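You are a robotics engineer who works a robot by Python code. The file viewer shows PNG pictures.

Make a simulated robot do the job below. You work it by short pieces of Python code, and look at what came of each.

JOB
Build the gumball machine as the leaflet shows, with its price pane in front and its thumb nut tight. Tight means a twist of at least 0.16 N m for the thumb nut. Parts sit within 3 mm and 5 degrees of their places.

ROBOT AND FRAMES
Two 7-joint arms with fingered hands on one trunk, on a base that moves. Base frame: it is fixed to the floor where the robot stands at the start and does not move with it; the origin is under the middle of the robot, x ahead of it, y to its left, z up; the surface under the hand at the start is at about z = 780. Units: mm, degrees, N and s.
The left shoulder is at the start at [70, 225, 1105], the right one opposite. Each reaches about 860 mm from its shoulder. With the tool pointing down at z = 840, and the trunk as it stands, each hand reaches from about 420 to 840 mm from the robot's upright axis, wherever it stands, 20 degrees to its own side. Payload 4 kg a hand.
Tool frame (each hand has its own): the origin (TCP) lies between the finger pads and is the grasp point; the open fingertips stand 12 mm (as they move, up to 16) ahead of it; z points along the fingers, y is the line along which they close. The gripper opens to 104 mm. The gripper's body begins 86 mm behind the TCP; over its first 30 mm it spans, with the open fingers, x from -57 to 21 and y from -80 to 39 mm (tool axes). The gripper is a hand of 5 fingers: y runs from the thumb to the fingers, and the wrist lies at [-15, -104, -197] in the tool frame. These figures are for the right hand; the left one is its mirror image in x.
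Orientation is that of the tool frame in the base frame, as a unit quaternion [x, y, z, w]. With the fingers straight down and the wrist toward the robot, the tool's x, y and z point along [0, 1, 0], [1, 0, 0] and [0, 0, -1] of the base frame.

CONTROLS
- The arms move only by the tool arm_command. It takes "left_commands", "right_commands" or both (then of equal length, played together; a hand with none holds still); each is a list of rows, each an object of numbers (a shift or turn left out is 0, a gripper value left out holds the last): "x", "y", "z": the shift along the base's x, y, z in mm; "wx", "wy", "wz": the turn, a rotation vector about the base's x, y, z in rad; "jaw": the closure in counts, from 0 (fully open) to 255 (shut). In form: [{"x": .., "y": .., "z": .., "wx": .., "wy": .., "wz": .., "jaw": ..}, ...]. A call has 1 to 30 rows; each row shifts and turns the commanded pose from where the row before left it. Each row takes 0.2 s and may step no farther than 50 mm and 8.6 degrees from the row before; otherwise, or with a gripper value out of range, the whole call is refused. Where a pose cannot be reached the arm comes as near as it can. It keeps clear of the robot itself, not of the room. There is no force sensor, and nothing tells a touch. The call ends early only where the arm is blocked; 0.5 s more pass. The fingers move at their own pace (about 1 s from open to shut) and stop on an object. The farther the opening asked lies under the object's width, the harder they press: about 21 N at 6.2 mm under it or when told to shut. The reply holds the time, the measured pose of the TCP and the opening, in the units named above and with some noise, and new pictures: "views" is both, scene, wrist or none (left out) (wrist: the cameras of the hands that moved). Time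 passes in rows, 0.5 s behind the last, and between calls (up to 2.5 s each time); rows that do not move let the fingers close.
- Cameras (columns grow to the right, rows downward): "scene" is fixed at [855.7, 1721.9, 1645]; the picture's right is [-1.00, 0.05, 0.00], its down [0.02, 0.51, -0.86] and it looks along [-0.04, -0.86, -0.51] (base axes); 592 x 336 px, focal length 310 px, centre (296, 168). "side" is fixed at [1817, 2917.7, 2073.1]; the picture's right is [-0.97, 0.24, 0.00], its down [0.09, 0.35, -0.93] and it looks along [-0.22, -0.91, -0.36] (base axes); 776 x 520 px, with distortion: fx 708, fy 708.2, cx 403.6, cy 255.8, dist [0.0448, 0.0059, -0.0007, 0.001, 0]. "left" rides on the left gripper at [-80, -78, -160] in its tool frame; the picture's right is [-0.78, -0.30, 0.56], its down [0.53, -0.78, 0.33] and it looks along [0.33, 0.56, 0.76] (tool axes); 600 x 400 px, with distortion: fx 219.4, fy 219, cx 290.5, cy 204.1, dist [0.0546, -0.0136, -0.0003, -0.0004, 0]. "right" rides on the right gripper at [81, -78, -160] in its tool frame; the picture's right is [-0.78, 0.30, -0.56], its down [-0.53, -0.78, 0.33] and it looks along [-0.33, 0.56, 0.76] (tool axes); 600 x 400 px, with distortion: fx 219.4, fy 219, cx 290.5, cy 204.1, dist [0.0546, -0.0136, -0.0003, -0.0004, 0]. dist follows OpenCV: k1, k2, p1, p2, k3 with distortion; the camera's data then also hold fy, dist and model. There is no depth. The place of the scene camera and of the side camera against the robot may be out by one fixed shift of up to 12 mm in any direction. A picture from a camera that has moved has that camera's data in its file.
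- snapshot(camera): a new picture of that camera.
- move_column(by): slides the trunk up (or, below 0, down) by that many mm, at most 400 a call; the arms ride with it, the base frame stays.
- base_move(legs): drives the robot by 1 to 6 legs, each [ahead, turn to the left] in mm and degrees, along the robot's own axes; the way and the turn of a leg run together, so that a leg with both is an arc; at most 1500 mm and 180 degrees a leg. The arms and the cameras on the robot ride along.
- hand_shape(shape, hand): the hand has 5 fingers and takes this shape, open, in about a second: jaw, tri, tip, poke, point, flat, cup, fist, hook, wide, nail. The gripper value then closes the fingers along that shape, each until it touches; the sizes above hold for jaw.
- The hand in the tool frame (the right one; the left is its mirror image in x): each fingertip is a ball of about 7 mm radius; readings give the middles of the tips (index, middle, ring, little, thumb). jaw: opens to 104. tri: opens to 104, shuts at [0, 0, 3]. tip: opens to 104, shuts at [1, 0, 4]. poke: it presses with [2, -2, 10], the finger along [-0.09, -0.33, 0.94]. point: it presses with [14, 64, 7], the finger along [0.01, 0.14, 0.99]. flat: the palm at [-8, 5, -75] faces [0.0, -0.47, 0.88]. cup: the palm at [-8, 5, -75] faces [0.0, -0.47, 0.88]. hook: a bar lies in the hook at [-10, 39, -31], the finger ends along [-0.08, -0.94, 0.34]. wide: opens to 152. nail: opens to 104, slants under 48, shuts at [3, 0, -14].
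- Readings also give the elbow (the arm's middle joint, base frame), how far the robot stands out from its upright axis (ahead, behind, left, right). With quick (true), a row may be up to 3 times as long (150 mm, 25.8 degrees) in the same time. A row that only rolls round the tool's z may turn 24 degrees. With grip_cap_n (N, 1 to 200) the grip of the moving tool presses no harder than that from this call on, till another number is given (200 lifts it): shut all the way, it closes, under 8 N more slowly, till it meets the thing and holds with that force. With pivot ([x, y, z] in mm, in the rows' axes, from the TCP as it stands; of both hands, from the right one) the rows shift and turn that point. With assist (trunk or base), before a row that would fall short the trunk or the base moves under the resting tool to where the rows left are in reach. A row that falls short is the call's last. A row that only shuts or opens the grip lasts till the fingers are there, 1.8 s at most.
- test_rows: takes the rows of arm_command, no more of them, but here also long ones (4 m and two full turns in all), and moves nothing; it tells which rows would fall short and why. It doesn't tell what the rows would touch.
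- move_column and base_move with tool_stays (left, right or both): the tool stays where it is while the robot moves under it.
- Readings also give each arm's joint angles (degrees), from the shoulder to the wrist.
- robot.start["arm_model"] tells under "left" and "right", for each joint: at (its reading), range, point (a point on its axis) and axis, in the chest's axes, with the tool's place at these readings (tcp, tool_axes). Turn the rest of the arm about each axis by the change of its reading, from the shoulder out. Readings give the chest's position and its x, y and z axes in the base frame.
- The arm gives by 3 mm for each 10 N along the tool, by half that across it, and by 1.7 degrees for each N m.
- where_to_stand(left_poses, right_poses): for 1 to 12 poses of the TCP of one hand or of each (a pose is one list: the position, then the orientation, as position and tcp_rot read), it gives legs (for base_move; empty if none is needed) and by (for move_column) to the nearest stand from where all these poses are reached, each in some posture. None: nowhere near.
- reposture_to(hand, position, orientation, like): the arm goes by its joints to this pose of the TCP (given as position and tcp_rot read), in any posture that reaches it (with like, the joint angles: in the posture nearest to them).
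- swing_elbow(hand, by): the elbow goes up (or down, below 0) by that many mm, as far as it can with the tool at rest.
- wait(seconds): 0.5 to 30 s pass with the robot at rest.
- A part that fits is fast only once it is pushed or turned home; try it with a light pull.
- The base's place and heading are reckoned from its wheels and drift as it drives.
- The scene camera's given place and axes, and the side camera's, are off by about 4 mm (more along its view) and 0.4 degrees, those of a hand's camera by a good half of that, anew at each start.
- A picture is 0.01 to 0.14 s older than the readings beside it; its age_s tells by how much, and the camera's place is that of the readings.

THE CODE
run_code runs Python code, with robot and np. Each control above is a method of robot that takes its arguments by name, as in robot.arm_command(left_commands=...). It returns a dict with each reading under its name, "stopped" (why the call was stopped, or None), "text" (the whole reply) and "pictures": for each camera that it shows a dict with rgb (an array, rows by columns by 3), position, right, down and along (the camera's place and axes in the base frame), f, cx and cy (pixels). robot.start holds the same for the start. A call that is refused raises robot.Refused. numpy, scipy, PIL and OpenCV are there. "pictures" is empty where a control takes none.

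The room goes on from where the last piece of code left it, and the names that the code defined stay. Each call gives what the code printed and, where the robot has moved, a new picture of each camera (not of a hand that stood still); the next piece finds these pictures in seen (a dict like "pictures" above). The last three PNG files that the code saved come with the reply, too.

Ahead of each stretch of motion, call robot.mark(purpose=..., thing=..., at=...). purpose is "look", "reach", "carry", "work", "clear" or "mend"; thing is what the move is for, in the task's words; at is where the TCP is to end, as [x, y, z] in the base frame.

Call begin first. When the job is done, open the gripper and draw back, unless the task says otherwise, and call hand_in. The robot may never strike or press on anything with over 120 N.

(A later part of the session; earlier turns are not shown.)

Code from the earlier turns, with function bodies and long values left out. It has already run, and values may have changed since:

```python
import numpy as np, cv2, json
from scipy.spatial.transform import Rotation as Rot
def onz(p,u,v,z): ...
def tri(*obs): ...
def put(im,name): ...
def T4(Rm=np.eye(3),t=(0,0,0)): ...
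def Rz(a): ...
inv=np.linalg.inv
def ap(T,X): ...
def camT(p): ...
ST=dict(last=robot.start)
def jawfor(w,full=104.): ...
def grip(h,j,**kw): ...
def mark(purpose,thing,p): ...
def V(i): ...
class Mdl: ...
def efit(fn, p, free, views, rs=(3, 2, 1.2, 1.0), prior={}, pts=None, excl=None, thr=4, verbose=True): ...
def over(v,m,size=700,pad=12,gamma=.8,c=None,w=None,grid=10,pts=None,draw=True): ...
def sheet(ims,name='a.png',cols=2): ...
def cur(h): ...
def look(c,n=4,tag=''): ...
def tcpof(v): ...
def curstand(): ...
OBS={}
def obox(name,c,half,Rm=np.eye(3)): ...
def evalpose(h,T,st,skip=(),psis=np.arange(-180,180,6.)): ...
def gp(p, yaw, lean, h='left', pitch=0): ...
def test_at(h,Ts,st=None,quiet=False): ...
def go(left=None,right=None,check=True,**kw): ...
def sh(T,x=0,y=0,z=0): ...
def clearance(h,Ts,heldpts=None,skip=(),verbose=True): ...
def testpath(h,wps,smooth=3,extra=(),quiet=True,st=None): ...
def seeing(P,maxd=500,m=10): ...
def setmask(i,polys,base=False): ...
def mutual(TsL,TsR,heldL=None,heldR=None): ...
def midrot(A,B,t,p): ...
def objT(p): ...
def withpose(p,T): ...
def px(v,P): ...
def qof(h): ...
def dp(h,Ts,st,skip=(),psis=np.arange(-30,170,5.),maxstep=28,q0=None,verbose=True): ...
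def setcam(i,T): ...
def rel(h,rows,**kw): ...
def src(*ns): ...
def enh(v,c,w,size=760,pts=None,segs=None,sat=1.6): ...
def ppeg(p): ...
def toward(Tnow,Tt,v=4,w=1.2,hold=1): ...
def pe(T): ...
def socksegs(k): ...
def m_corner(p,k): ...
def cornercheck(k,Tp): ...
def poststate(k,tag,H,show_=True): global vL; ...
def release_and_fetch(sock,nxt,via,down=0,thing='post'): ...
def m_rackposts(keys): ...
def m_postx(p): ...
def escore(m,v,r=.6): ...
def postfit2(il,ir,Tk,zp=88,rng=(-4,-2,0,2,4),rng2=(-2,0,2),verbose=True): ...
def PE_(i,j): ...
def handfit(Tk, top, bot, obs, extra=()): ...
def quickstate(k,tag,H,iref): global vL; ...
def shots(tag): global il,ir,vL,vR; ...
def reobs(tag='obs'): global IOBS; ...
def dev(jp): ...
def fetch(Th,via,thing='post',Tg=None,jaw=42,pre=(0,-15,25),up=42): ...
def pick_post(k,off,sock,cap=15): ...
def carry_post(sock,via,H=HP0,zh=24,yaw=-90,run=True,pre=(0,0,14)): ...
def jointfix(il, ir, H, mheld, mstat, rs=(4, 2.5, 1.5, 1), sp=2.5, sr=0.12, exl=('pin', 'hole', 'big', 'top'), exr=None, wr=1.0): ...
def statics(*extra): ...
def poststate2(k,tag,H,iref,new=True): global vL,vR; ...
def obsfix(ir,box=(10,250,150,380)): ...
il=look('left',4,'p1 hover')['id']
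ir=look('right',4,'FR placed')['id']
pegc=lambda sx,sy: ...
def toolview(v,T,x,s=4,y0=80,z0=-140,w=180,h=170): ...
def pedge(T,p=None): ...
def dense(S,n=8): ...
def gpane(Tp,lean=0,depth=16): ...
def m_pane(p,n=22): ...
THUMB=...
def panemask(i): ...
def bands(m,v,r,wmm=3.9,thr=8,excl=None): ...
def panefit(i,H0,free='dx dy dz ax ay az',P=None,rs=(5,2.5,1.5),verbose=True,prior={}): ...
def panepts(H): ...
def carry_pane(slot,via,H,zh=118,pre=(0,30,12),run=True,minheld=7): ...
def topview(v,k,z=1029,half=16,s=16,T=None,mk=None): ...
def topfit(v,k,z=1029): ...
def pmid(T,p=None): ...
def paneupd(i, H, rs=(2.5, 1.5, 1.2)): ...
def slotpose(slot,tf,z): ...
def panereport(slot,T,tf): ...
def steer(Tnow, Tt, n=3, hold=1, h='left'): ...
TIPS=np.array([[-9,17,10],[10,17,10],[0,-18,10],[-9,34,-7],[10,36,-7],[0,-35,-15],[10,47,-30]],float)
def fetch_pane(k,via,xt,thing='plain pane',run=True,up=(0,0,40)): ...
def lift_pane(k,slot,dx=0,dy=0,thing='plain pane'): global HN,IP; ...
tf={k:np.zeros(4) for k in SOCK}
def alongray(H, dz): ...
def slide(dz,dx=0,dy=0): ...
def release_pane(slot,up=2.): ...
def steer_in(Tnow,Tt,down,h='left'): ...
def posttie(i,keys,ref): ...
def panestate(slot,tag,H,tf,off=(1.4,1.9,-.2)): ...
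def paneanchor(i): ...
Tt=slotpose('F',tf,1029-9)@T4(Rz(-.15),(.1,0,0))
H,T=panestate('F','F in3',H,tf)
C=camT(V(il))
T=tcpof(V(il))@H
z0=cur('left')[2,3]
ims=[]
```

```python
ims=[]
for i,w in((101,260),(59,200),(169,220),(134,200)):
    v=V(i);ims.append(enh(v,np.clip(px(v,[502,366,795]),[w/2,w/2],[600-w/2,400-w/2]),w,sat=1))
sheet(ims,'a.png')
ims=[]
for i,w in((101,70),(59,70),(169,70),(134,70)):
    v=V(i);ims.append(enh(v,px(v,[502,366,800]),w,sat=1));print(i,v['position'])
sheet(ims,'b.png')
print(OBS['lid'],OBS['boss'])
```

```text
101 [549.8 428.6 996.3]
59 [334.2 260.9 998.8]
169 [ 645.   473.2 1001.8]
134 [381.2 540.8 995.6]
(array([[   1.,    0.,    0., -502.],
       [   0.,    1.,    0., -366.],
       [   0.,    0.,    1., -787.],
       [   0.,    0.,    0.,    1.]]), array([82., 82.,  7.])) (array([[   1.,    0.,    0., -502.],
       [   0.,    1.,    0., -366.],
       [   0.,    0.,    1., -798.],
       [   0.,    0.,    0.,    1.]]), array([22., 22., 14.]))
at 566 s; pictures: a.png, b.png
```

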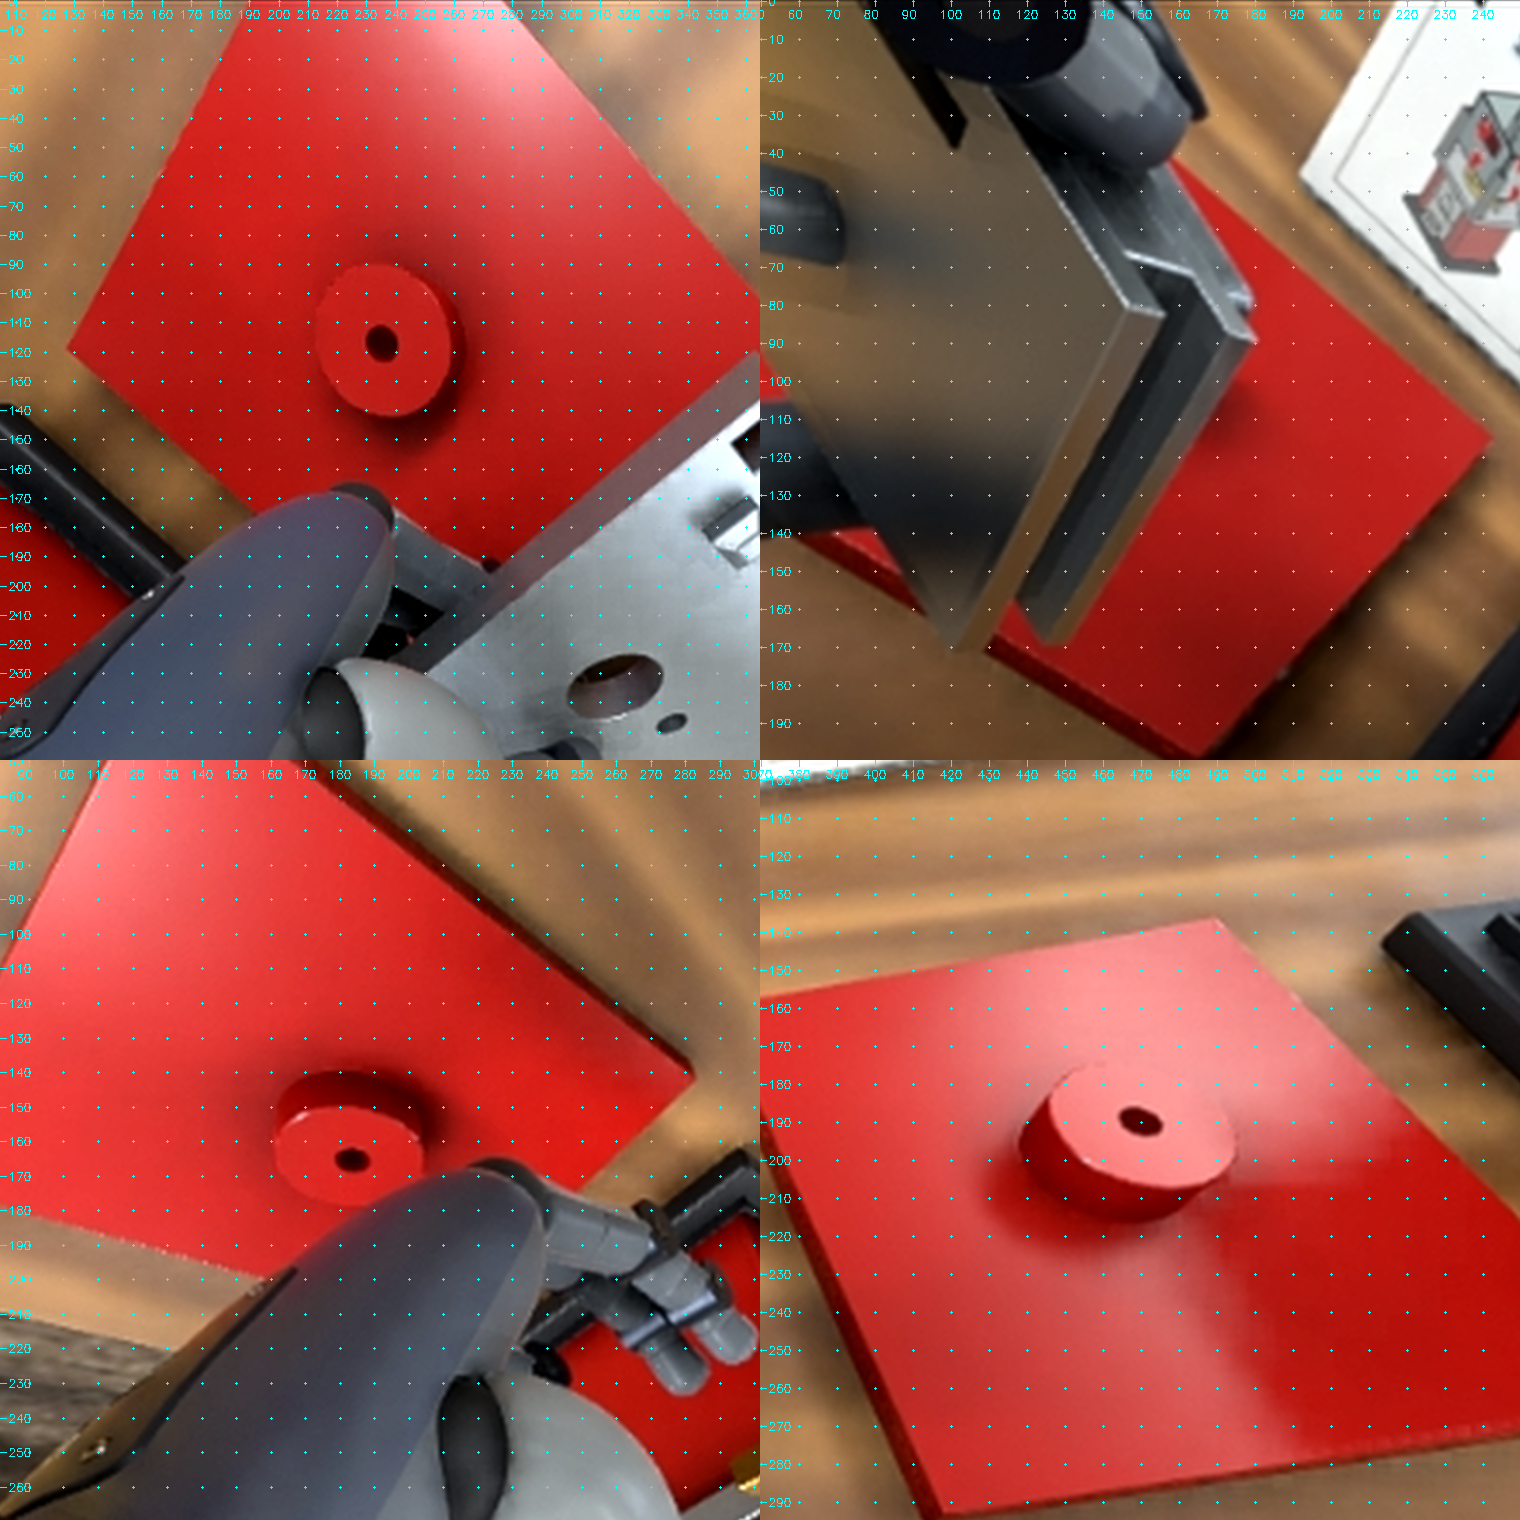

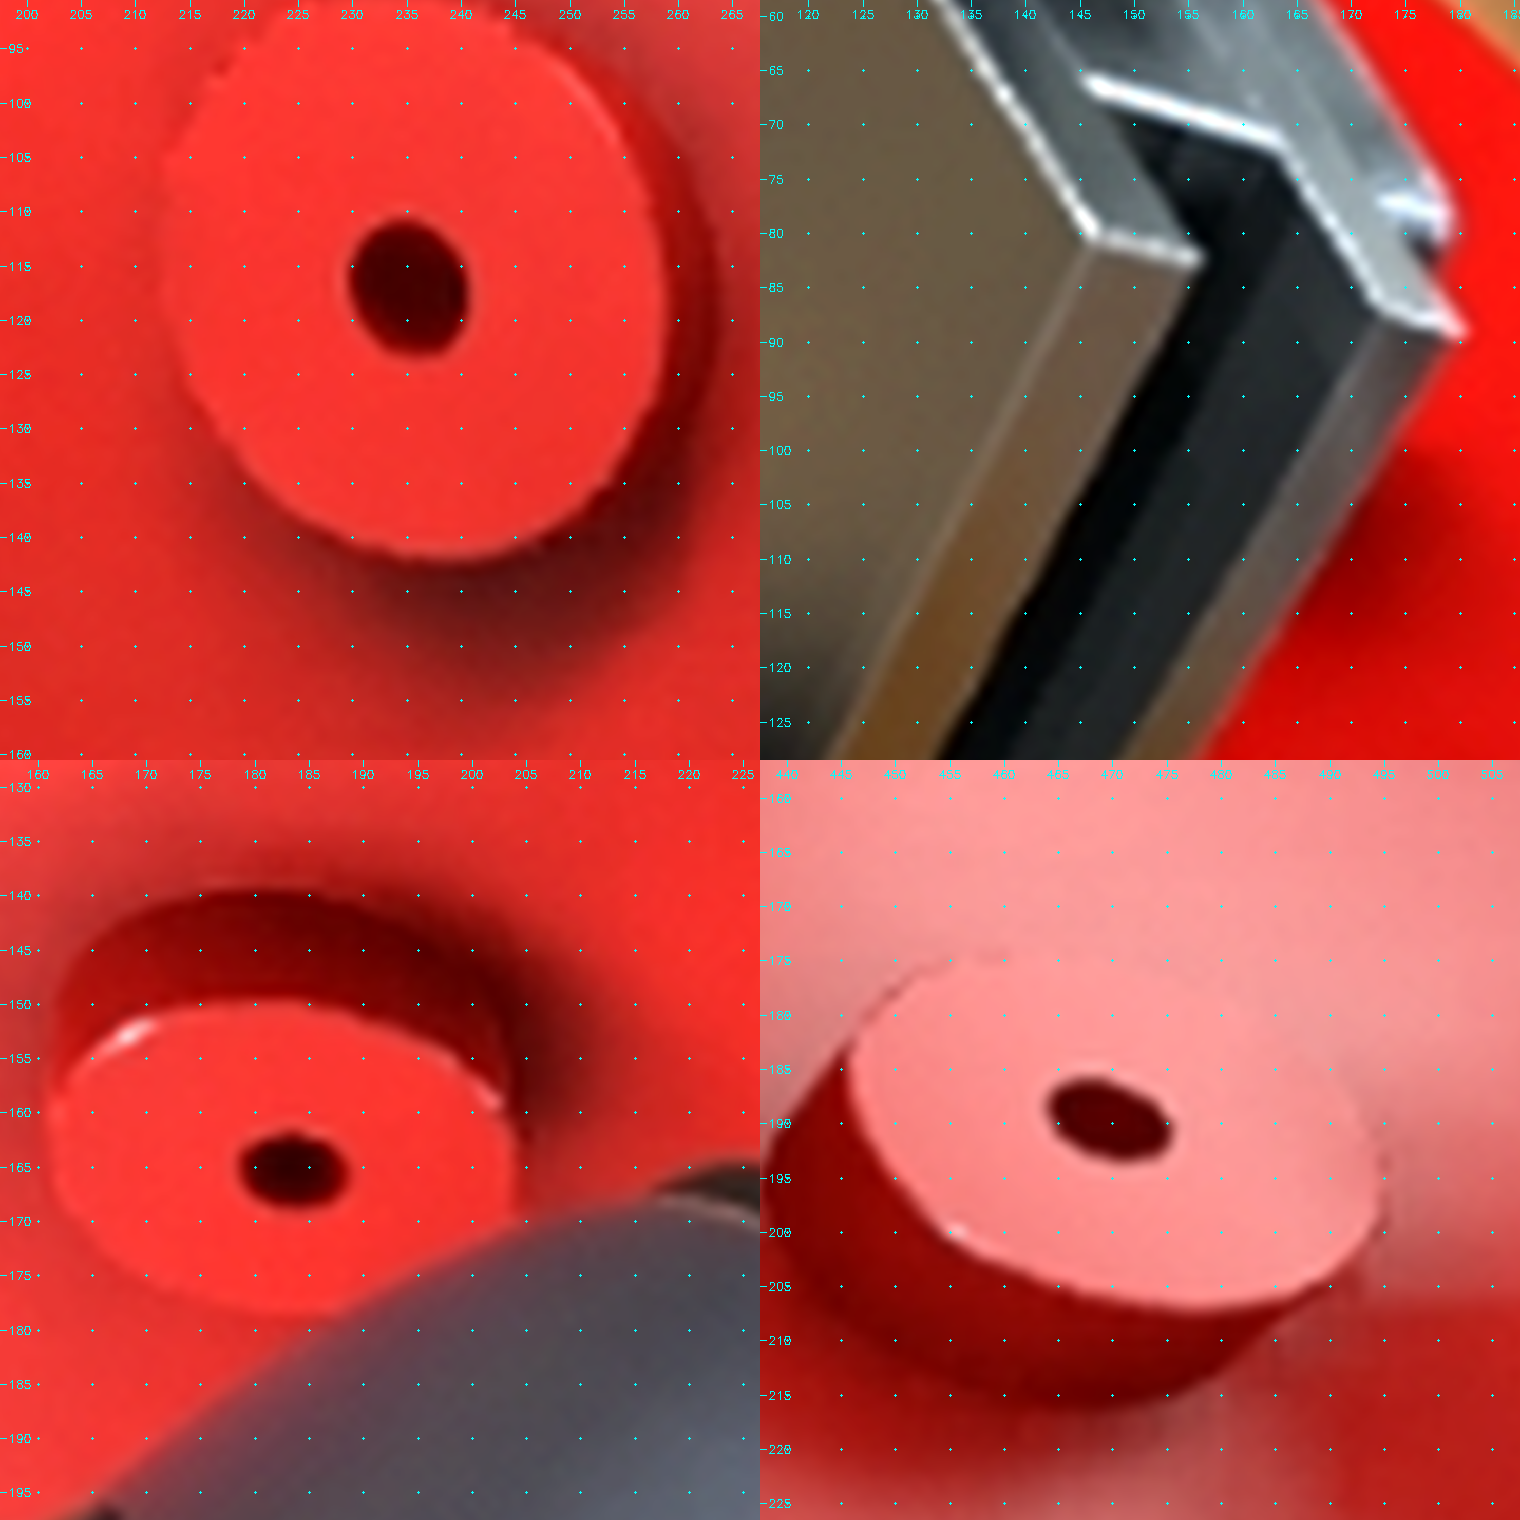

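```python
def m_lid(p,base=True):
    m=Mdl();m.T=objT(p);a=p['a']/2;t=p['t'];h=t+p['h']
    m.box(-a,a,-a,a,0,t,14,0,bottom=base,tag='lid')
    m.circ((0,0,h),p['r'],28,tag='bosstop');m.circ((0,0,t),p['r'],28,tag='bossfoot');m.circ((0,0,h),p['rh'],14,tag='hole');m.cyl(0,0,p['r']-.3,t,h-.05)
    return m.fin()
LID=dict(x=502.,y=366.,z=780.,yaw=0.,a=160.,t=9.,h=16.,r=21.,rh=5.)
ids=[169,171,134,101,288,290,261,266,268]
for i in ids:
    v=V(i);m=m_lid(LID)
    print(i,onz(v,*px(v,[502,366,805]),805).round(1) if False else '',end='')
hp={101:(235.1,117),169:(183.6,165.4),134:(469.8,189.8),288:(431.9,374.2),290:(435.4,387.3),261:(312,353.2),266:(308.3,358.4)}
for i,q in hp.items(): print(i,onz(V(i),*q,805))
print(tri([(V(i),q) for i,q in hp.items()]) if False else '')
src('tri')
```

```text
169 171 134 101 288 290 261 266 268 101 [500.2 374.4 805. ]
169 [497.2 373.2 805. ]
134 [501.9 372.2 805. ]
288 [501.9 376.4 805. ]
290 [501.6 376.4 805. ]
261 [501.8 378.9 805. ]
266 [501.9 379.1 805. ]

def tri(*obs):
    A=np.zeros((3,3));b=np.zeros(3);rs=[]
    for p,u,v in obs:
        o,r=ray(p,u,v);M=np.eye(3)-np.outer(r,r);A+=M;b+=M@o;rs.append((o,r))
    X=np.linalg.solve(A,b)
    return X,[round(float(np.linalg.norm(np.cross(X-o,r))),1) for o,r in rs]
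at 566 s; pictures: none, as the robot has not moved
```

```python
X,r=tri(*[(V(i),*q) for i,q in hp.items()]);print(X,r)
LID.update(x=X[0],y=X[1],h=X[2]-789)
for i in(288,290,261,266): setmask(i,[THUMB,[(300,330),(420,330),(420,400),(365,400),(330,298),(290,298)]] if i in(261,266) else [THUMB])
setmask(101,[[(0,400),(0,255),(150,190),(225,160),(270,190),(370,100),(600,0),(600,400)]])
for ids in([134],[169],[101],[288,290],[261,266]):
    p=efit(m_lid,LID,'x y yaw a t h r rh',[V(i) for i in ids],rs=(5,3,2,1.2),prior=dict(t=3,h=3),thr=2)
LID1=efit(m_lid,LID,'x y yaw a t h r rh',[V(i) for i in (134,169,101,288,290,261,266)],rs=(5,3,2,1.5),thr=2)
sheet([over(V(i),m_lid(LID1),gamma=1) for i in(134,169,101,288)])
```

```text
[500.9 375.8 809.5] [0.4, 0.4, 1.6, 0.2, 0.2, 0.7, 0.8]
x=499.45(0.16) y=375.78(0.19) yaw=3.34(0.06) a=158.79(0.27) t=11.87(0.26) h=16.98(0.14) r=19.53(0.10) rh=4.43(0.10)
   n/medres: [(134, 139, 0.1)]
x=500.50(0.23) y=375.30(0.20) yaw=3.32(0.06) a=159.87(0.37) t=11.93(0.35) h=17.25(0.26) r=19.77(0.14) rh=4.43(0.13)
   n/medres: [(169, 120, 0.19)]
x=500.68(0.71) y=374.80(0.78) yaw=3.55(0.10) a=161.03(2.32) t=8.87(2.98) h=17.40(0.42) r=19.94(0.30) rh=4.67(0.10)
   n/medres: [(101, 77, 0.13)]
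x=501.74(0.50) y=376.17(0.30) yaw=3.40(0.10) a=160.66(0.96) t=8.01(2.83) h=18.37(0.71) r=19.85(0.14) rh=4.47(0.09)
   n/medres: [(288, 102, 0.1), (290, 82, 0.14)]
x=500.30(0.12) y=361.28(0.87) yaw=3.36(0.25) a=151.08(0.90) t=36.80(1.68) h=16.19(0.51) r=18.70(0.12) rh=3.92(0.12)
   n/medres: [(261, 78, 0.11), (266, 75, 0.11)]
x=501.14(0.04) y=375.73(0.03) yaw=3.35(0.04) a=158.92(0.07) t=11.90(0.10) h=17.42(0.15) r=19.67(0.04) rh=4.41(0.06)
   n/medres: [(134, 127, 0.35), (169, 121, 0.33), (101, 78, 0.27), (288, 103, 0.17), (290, 85, 0.23), (261, 78, 0.22), (266, 74, 0.25)]
at 566 s; pictures: a.png
```

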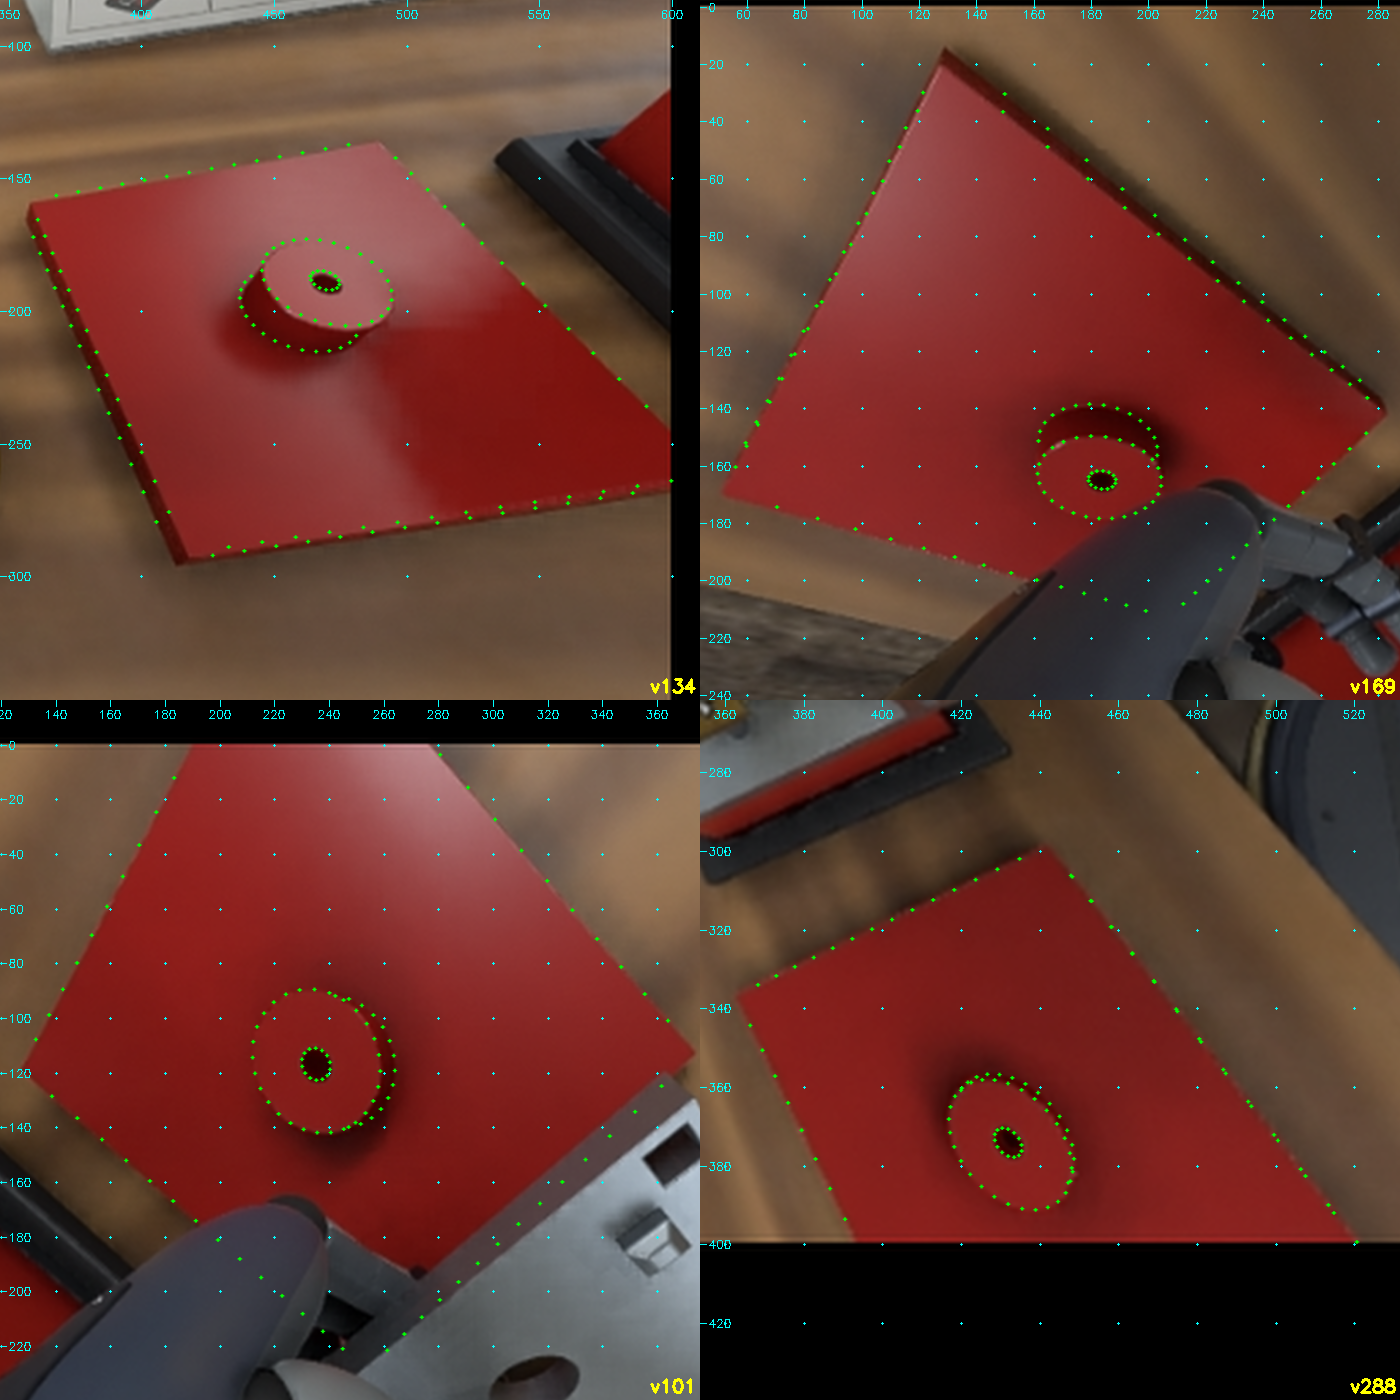

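```python
LID=dict(LID1,a=159.5,t=12.,h=17.6,r=19.8,rh=4.5,x=501.3,y=375.8)
del OBS['lid'],OBS['boss']
obox('lid',(501.3,375.8,786),(80,80,6),Rz(3.35));obox('boss',(501.3,375.8,800),(16,16,9.6))
obox('paneF',(428.5,174.4,975),(2,62,54))
st=list(curstand())
for yw in(-30,-45,-60,-75,-90):
    print('== yaw',yw)
    for nm,T in [('pick',gp([501.3,375.8,804],yw+3.35,0)),('lift',gp([501.3,375.8,1000],yw+3.35,0)),('hi',gp([495.5,174.8,1110],yw,0)),('lo',gp([495.5,174.8,1046],yw,0))]:
        e=evalpose('left',T,st,('lid','boss','rod'))
        if e is None: print(nm,None);continue
        s=np.minimum(np.minimum(e['m'],e['ce']/1.5),e['cs']/1.5);k=(e['Q'][:,5]<0)&(e['ps']>-25)&(e['ps']<150)&(s>0)
        if k.any(): i=np.where(k)[0][s[k].argmax()];print(nm,int(s[i]),e['Q'][i].round().astype(int).tolist(),e['ps'][k].min(),e['ps'][k].max(),'hand',int(e['ch']))
        else: print(nm,'no')
```

```text
== yaw -30
pick 18 [-16, 2, -6, 126, -8, -74, 12] -6.0 126.0 hand 52
lift no
hi 31 [113, 24, -101, 113, 71, -81, 95] 66.0 144.0 hand 115
lo 29 [101, 24, -101, 114, 60, -83, 97] 54.0 144.0 hand 57
== yaw -45
pick 18 [-15, 0, 1, 125, 6, -73, -9] -6.0 126.0 hand 52
lift no
hi 29 [97, 29, -85, 115, 64, -85, 74] 48.0 144.0 hand 113
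lo 28 [85, 29, -83, 116, 52, -85, 74] 24.0 144.0 hand 54
== yaw -60
pick 20 [-13, 4, 3, 123, 20, -76, -24] 0.0 126.0 hand 52
lift 1 [13, 24, -3, 142, 37, -110, 9] 18.0 144.0 hand 111
hi 29 [86, 31, -72, 114, 63, -84, 53] 30.0 144.0 hand 113
lo 28 [73, 31, -70, 116, 52, -83, 52] -6.0 144.0 hand 53
== yaw -75
pick 23 [-10, 8, 4, 120, 32, -80, -36] 0.0 126.0 hand 52
lift 5 [14, 25, 1, 138, 49, -108, -4] 18.0 144.0 hand 111
hi 32 [81, 32, -66, 112, 69, -80, 34] 24.0 144.0 hand 113
lo 30 [63, 29, -57, 113, 56, -83, 28] 0.0 144.0 hand 53
== yaw -90
pick 27 [-7, 14, 3, 116, 42, -84, -47] -6.0 126.0 hand 52
lift 10 [16, 31, -1, 133, 62, -104, -13] 18.0 144.0 hand 108
hi 36 [81, 33, -66, 108, 79, -74, 15] 18.0 144.0 hand 113
lo 34 [63, 30, -56, 109, 66, -79, 10] 6.0 144.0 hand 53
at 566 s; pictures: none, as the robot has not moved
```

```python
YL=-72.
TLID=T4(Rz(3.35),(501.3,375.8,780))
def glid(TL,z=24.5): return TL@gp([0,0,z],YL,0)@T4(t=(0,.6,0))
Tg=glid(TLID);Th=sh(Tg,z=34)
TIPW=np.array([[-9,36,11],[10,36,11],[0,-37,11],[-9,50,-7],[10,52,-7],[0,-50,-15],[10,60,-30]],float)
def lidway():
    Tc=cur('left')
    WL=[(sh(Tc,z=42),18,jawfor(18)),(midrot(Tc,Th,.1,(432,215,1085)),32,jawfor(22),8),(midrot(Tc,Th,.45,(505,315,1090)),42,jawfor(40),8),(midrot(Tc,Th,.85,(560,385,1010)),42,jawfor(60),8),(midrot(Tc,Th,1,(535,385,905)),40,jawfor(62),8),(sh(Th,2,1,16),26,jawfor(62)),(Th,14,jawfor(62))]
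    ok,Ts=testpath('left',WL,quiet=False,extra=[Tg]);c=clearance('left',Ts,TIPS);c2=clearance('left',Ts[8:],TIPW);mu=mutual(Ts,[cur('right')]*len(Ts),TIPS)
    return WL,ok and c[:,0].min()>5 and c[:-3,1].min()>8 and c2[:,1].min()>10 and min(mu)>20
WL,good=lidway()
if good:
    release_pane('F',up=1.2);WL,good=lidway()
    if good:
        mark('reach','lid',Tg);go(left=WL,hold=1);print([l for l in ST['last']['text'].split('\n') if 'reach' in l or 'short' in l or 'allow' in l],ST['last']['left_fingertips'])
        v=look('left',4,'lid hover');w=look('right',4,'F released');obsfix(w['id']);w=V(w['id'])
        sheet([over(v,m_lid(LID),gamma=1),enh(w,(135,170),260,size=700,sat=1.2)])
```

```text
left every row is in reach
hand [10, 15, 28, 46, 61, 77, 88, 99, 116, 119, 112, 111, 110, 108, 108, 108, 95, 74, 62, 59]
held [15, 15, 15, 16, 27, 35, 47, 54, 68, 75, 76, 88, 99, 99, 96, 77, 53, 34, 23, 19]
hand [116, 119, 112, 111, 110, 108, 108, 108, 95, 74, 62, 59]
held [61, 63, 66, 75, 85, 87, 84, 78, 55, 37, 27, 24]
left W [ 427.5  173.3 1010.1] ypr [3.1 3.9 0.3] w 13.2 q [110.0, -0.7, -113.9, 108.9, 77.1, -94.0, 143.7] elbow [ 489.4  393.1 1340.4]
left every row is in reach
hand [10, 15, 28, 46, 62, 77, 88, 99, 117, 119, 112, 111, 110, 108, 108, 108, 95, 74, 62, 59]
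held [14, 14, 14, 17, 28, 35, 47, 54, 68, 75, 76, 88, 99, 99, 96, 77, 53, 34, 23, 19]
hand [117, 119, 112, 111, 110, 108, 108, 108, 95, 74, 62, 59]
held [61, 63, 66, 75, 85, 87, 84, 78, 55, 37, 27, 24]
left W [501.7 375.8 839.7] ypr [-68.4  -0.1   0.1] w 62.3 q [79.1, 65.0, -120.8, 126.4, 22.8, -35.7, 60.3] elbow [ 525.   739.4 1190.9]
   err [0.2 0.5 1.2] [ 0.1 -0.1  0.2] rows 20
["left joints allow a turn about the tool's z of: [20.0, -120.0]"] [[-9.6, 37.8, 4.1], [8.5, 38.4, 3.9], [24.7, -7.4, -55.7], [36.1, -8.1, -61.7], [0.6, -38.5, 2.2]]
view 317 left lid hover
view 318 right F released
at 572 s; pictures: scene, left, side, a.png
```

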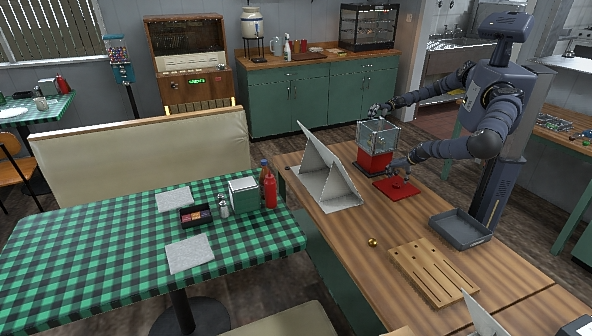

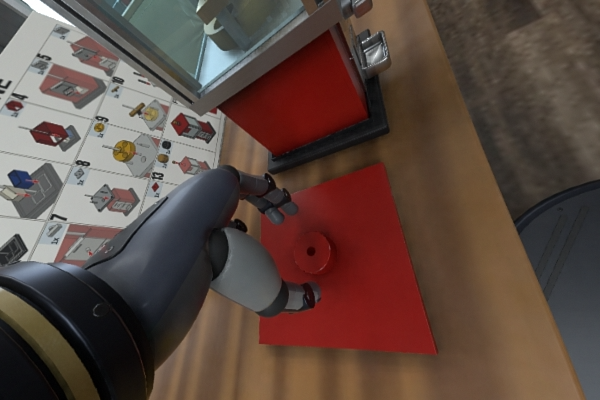

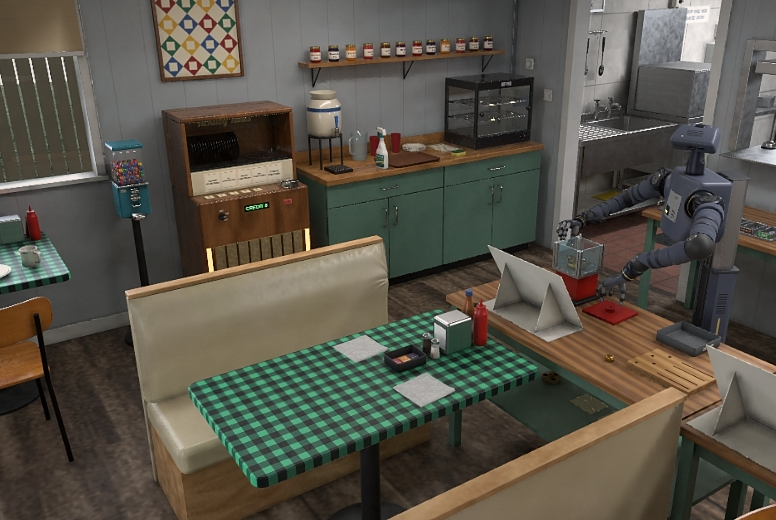

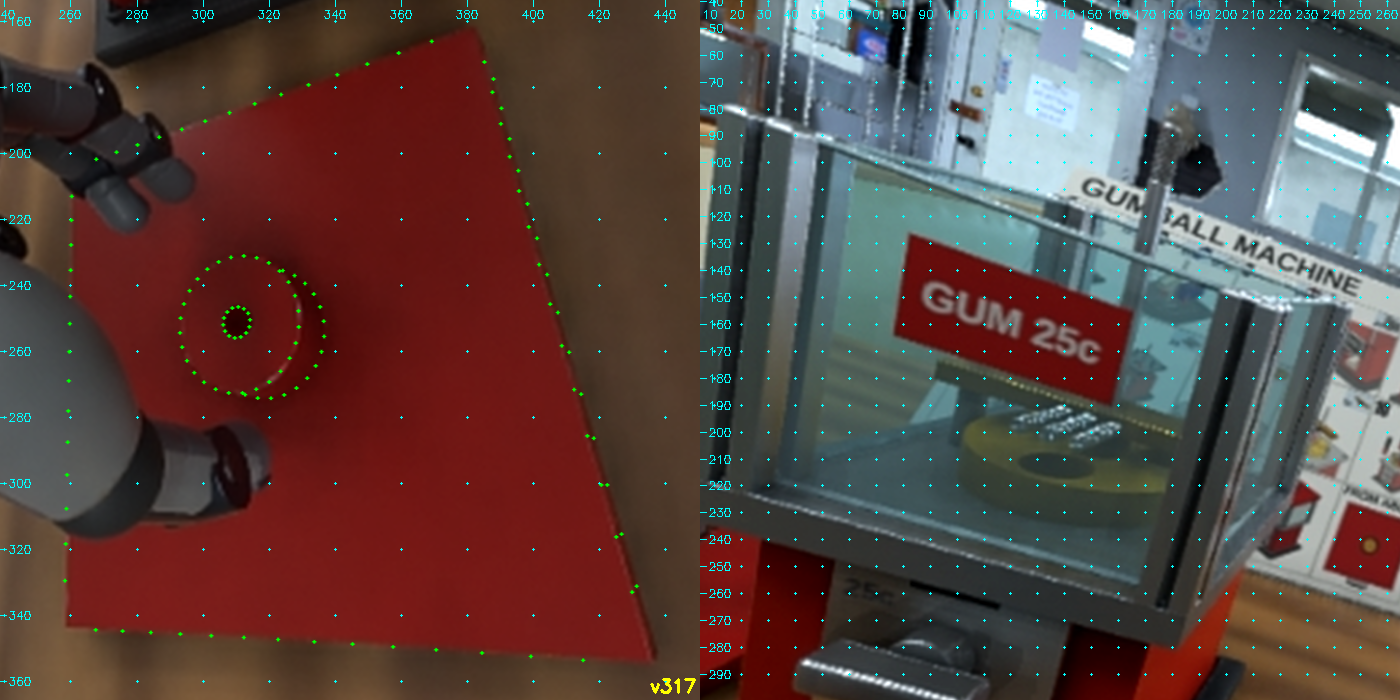

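```python
WIDE=[(0,400),(0,255),(90,260),(190,172),(225,162),(275,170),(302,205),(298,218),(282,228),(262,215),(250,232),(270,252),(285,278),(318,278),(324,295),(316,310),(285,317),(262,320),(208,292),(205,310),(150,375),(150,400)]
setmask(317,[WIDE])
p=efit(m_lid,LID,'x y z yaw',[V(317)],rs=(2.5,1.5,1),thr=2,excl=['bossfoot'])
p=efit(m_lid,p,'x y z yaw a h r',[V(317)],rs=(1.5,1),thr=2,prior=dict(a=(159.5,.5)))
TL=objT(p);Tg=glid(TL);HL0=inv(Tg)@TL
def lidpts(H): return ap(H,np.array([[x,y,z] for x in np.linspace(-80,80,17) for y in np.linspace(-80,80,17) for z in(0,12) if max(abs(x),abs(y))>79 or z==0]))
Th=T4(t=(495.3,174.7,1084))@inv(HL0);Tc=cur('left')
viaLid=[(0,(520,378,870),30),(.2,(560,380,980),42),(.6,(572,365,1085),42),(.9,(555,310,1128),38),(1,(512,215,1128),34)]
WL=[(Tg,20,255),(sh(Tg,z=15),20,255)]+[(midrot(Tg,Th,t,P),v,255,7) for t,P,v in viaLid]+[(sh(Th,1,5,12),22,255),(Th,10,255)]
ok,Ts=testpath('left',WL,quiet=False,extra=[sh(Th,z=-30),sh(Th,z=-62)]);c=clearance('left',Ts,lidpts(HL0),skip=('lid','boss'))
b,path=dp('left',list(Ts[::2]),list(curstand()),('lid','boss'),q0=qof('left'));print(b);[print(p) for p in path]
```

```text
x=501.12(0.07) y=375.57(0.06) z=779.52(0.18) yaw=3.46(0.07)
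   n/medres: [(317, 94, 0.15)]
x=501.13(0.33) y=375.55(0.14) z=779.67(0.67) yaw=3.46(0.07) a=159.50(0.50) h=17.26(0.30) r=19.95(0.14)
   n/medres: [(317, 105, 0.17)]
left every row is in reach
hand [88, 83, 69, 63, 80, 100, 104, 102, 102, 109, 126, 135, 137, 134, 129, 113, 95, 83, 75, 68, 66]
held [35, 30, 16, 11, 27, 51, 52, 46, 50, 46, 40, 42, 58, 49, 31, 28, 27, 23, 17, 11, 8]
15.724365399638089
([62, 68, -101, 127, 29, -39, 49], 100, 17)
([58, 66, -99, 124, 26, -38, 50], 100, 20)
([60, 67, -99, 125, 29, -38, 47], 100, 19)
([61, 72, -88, 128, 47, -43, 34], 95, 15)
([68, 75, -79, 128, 66, -51, 22], 90, 15)
([80, 73, -75, 126, 80, -60, 18], 85, 17)
([86, 64, -71, 122, 84, -70, 21], 80, 21)
([90, 52, -72, 119, 81, -73, 29], 80, 24)
([90, 41, -73, 115, 76, -75, 36], 80, 28)
([89, 35, -74, 112, 72, -76, 39], 80, 31)
([88, 34, -74, 112, 71, -75, 40], 80, 31)
at 572 s; pictures: scene, side
```

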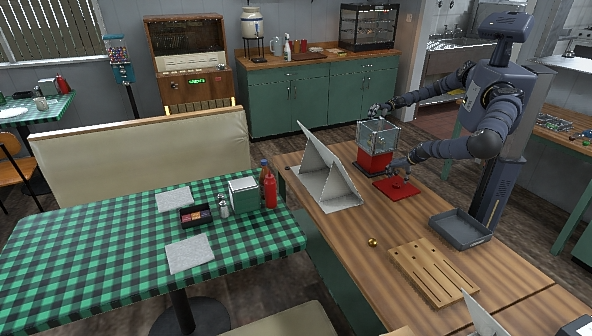

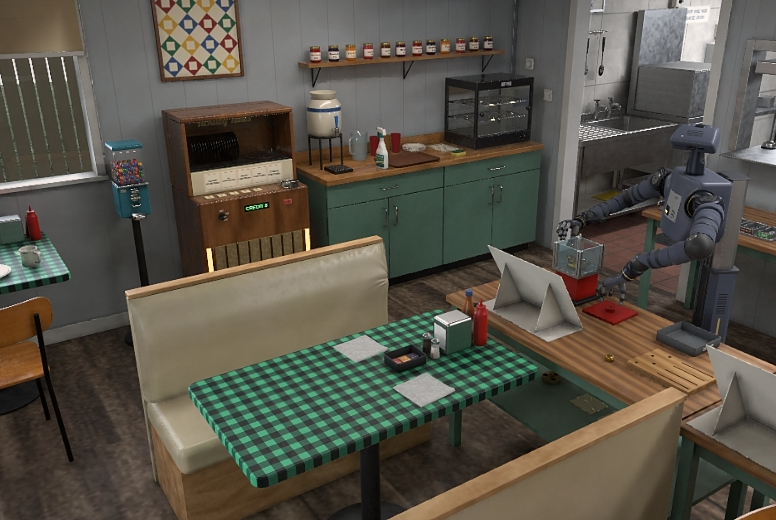

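```python
go(left=[(sh(Tg,z=12),12,jawfor(56)),(Tg,6,jawfor(52))],hold=1)
print(ST['last']['left_fingertips'])
grip('left',255,grip_cap_n=16)
v=look('left',4,'lid gripped');IG=v['id']
sheet([enh(v,(295,245),110,sat=1),over(v,m_lid(p),gamma=1,size=760)])
```

```text
left W [500.4 375.7 804.4] ypr [-68.5  -0.1   0.1] w 51.7 q [72.0, 62.6, -118.7, 121.9, 16.0, -33.9, 64.0] elbow [ 524.5  732.  1171.9]
   err [-1.   0.7  0.2] [ 0.1 -0.   0. ] rows 7
[[-9.3, 33.7, 3.8], [8.2, 34.0, 3.3], [24.7, -7.4, -55.7], [36.1, -8.1, -61.7], [0.1, -33.4, 2.2]]
left W [500.7 375.7 804.7] ypr [-68.4  -0.    0.1] w 33.0 q [72.0, 62.7, -118.7, 121.9, 16.0, -33.9, 64.1] elbow [ 524.5  732.  1171.9]
   tips [[-8.8, 23.2, 4.5], [9.2, 24.4, 3.6], [24.7, -7.4, -55.7], [36.1, -8.1, -61.7], [-0.6, -25.9, 3.7]]
view 319 left lid gripped
at 574 s; pictures: scene, left, side, a.png
```

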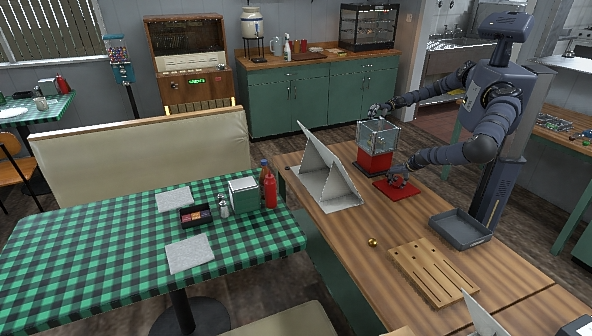

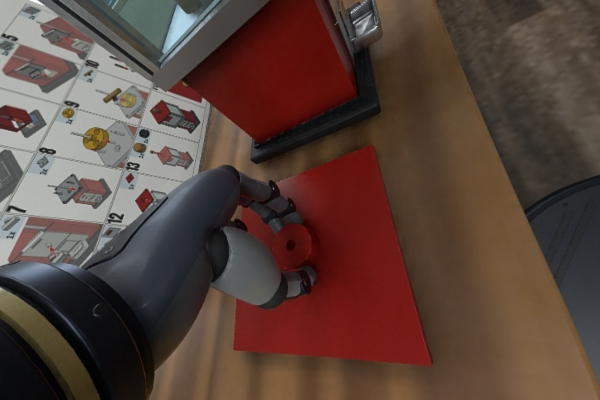

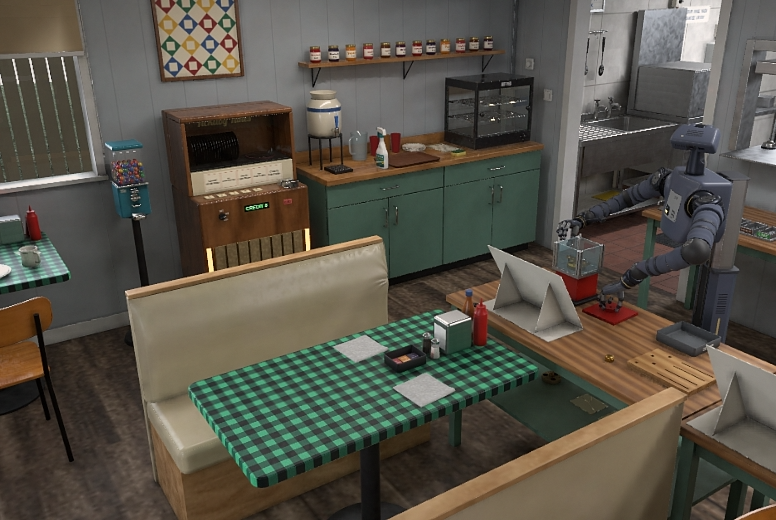

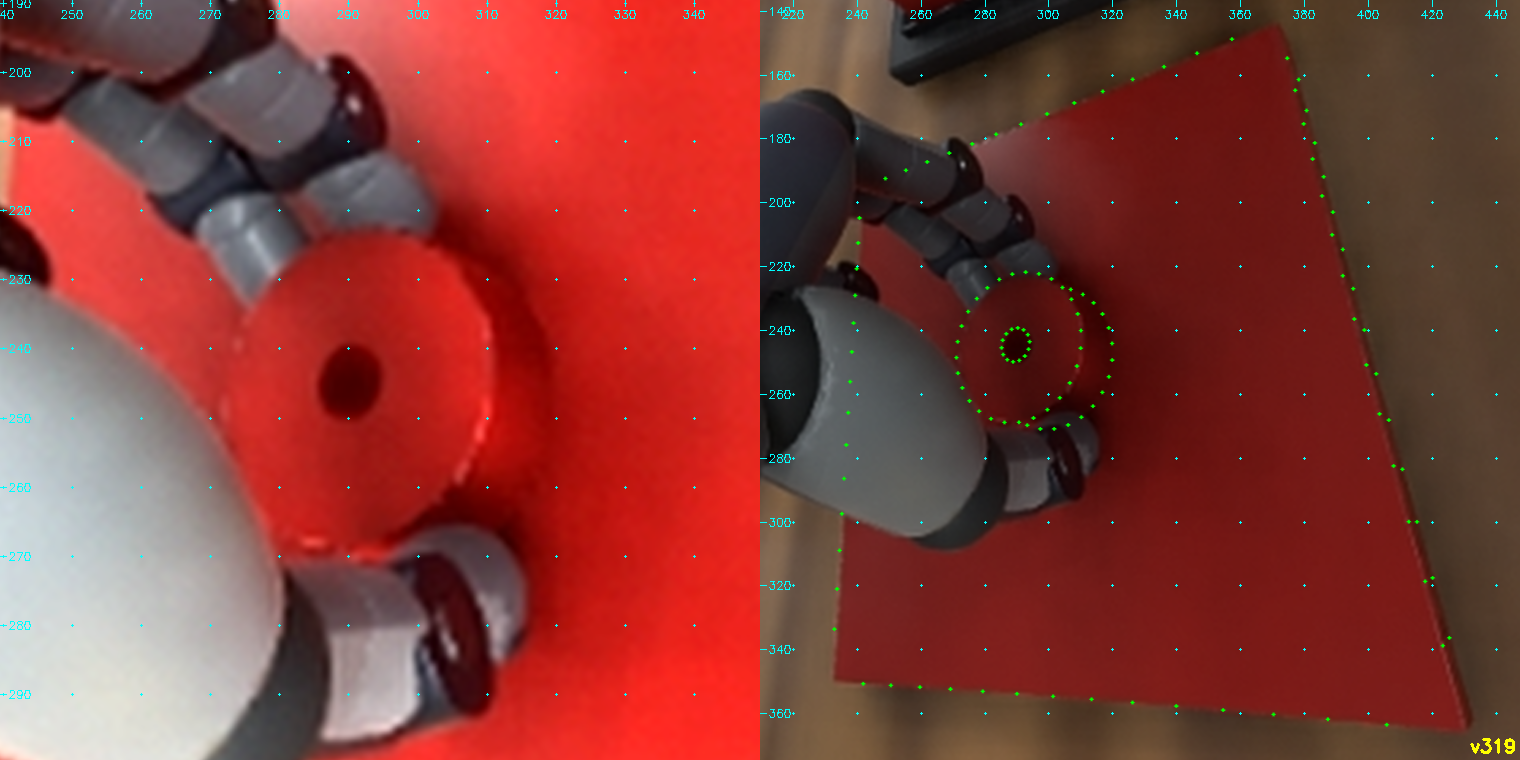

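```python
LID.update(a=159.5,h=17.3,r=19.9)
LMASK=[(0,400),(0,255),(90,260),(190,172),(225,162),(275,175),(298,195),(306,222),(285,226),(276,238),(270,250),(283,270),(300,266),(314,264),(319,278),(312,296),(287,300),(270,312),(250,310),(208,288),(205,310),(150,375),(150,400)]
def lidfit(i,H0,rs=(3,2,1.2,1)):
    setmask(i,[LMASK]);v=V(i);Tt=tcpof(v)
    q=efit(m_lid,withpose(LID,Tt@H0),'dx dy dz ax ay az',[v],rs=rs,thr=2,excl=['bossfoot']);T=objT(q)
    print('lid',T[:3,3],'ypr',Rot.from_matrix(T[:3,:3]).as_euler('ZYX',degrees=True));return inv(Tt)@T
HLg=lidfit(IG,inv(tcpof(V(IG)))@TL)
del OBS['lid'],OBS['boss']
mark('carry','lid',T4(t=(495.3,174.7,1023))@inv(HLg))
rel('left',[(0,0,2),(0,0,4),(0,0,7),(0,0,7),(0,0,0)]);print(ST['last']['left_fingertips'])
IL1=look('left',4,'lid lifted')['id'];HL1=lidfit(IL1,HLg);print(ap(HLg,[0,0,29.3]),ap(HL1,[0,0,29.3]))
sheet([enh(V(IL1),(295,245),110,sat=1),over(V(IL1),m_lid(withpose(LID,tcpof(V(IL1))@HL1)),gamma=1,size=760)])
```

```text
dx=-0.11(0.07) dy=0.17(0.05) dz=-0.89(0.14) ax=-0.13(0.16) ay=-0.12(0.20) az=-0.03(0.06)
   n/medres: [(319, 79, 0.13)]
lid [501.  375.7 778.8] ypr [ 3.4 -0.1 -0.1]
left W [500.4 375.  823.8] ypr [-68.4  -0.2   0.1] w 32.2 q [75.2, 64.0, -119.1, 124.6, 20.0, -35.3, 61.5] elbow [ 523.7  738.8 1186. ]
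[[-7.8, 22.0, 3.8], [8.5, 23.0, 4.0], [25.6, -6.2, -63.5], [36.7, -8.1, -69.1], [-0.3, -24.3, 3.7]]
view 320 left lid lifted
dx=0.82(0.09) dy=0.22(0.05) dz=0.37(0.18) ax=0.55(0.15) ay=0.01(0.29) az=-0.64(0.07)
   n/medres: [(320, 75, 0.16)]
lid [501.6 375.4 798.3] ypr [ 2.8 -0.1  0.5]
[ 0.3 -0.  -3.4] [ 1.   0.3 -3.8]
at 576 s; pictures: scene, left, side, a.png
```

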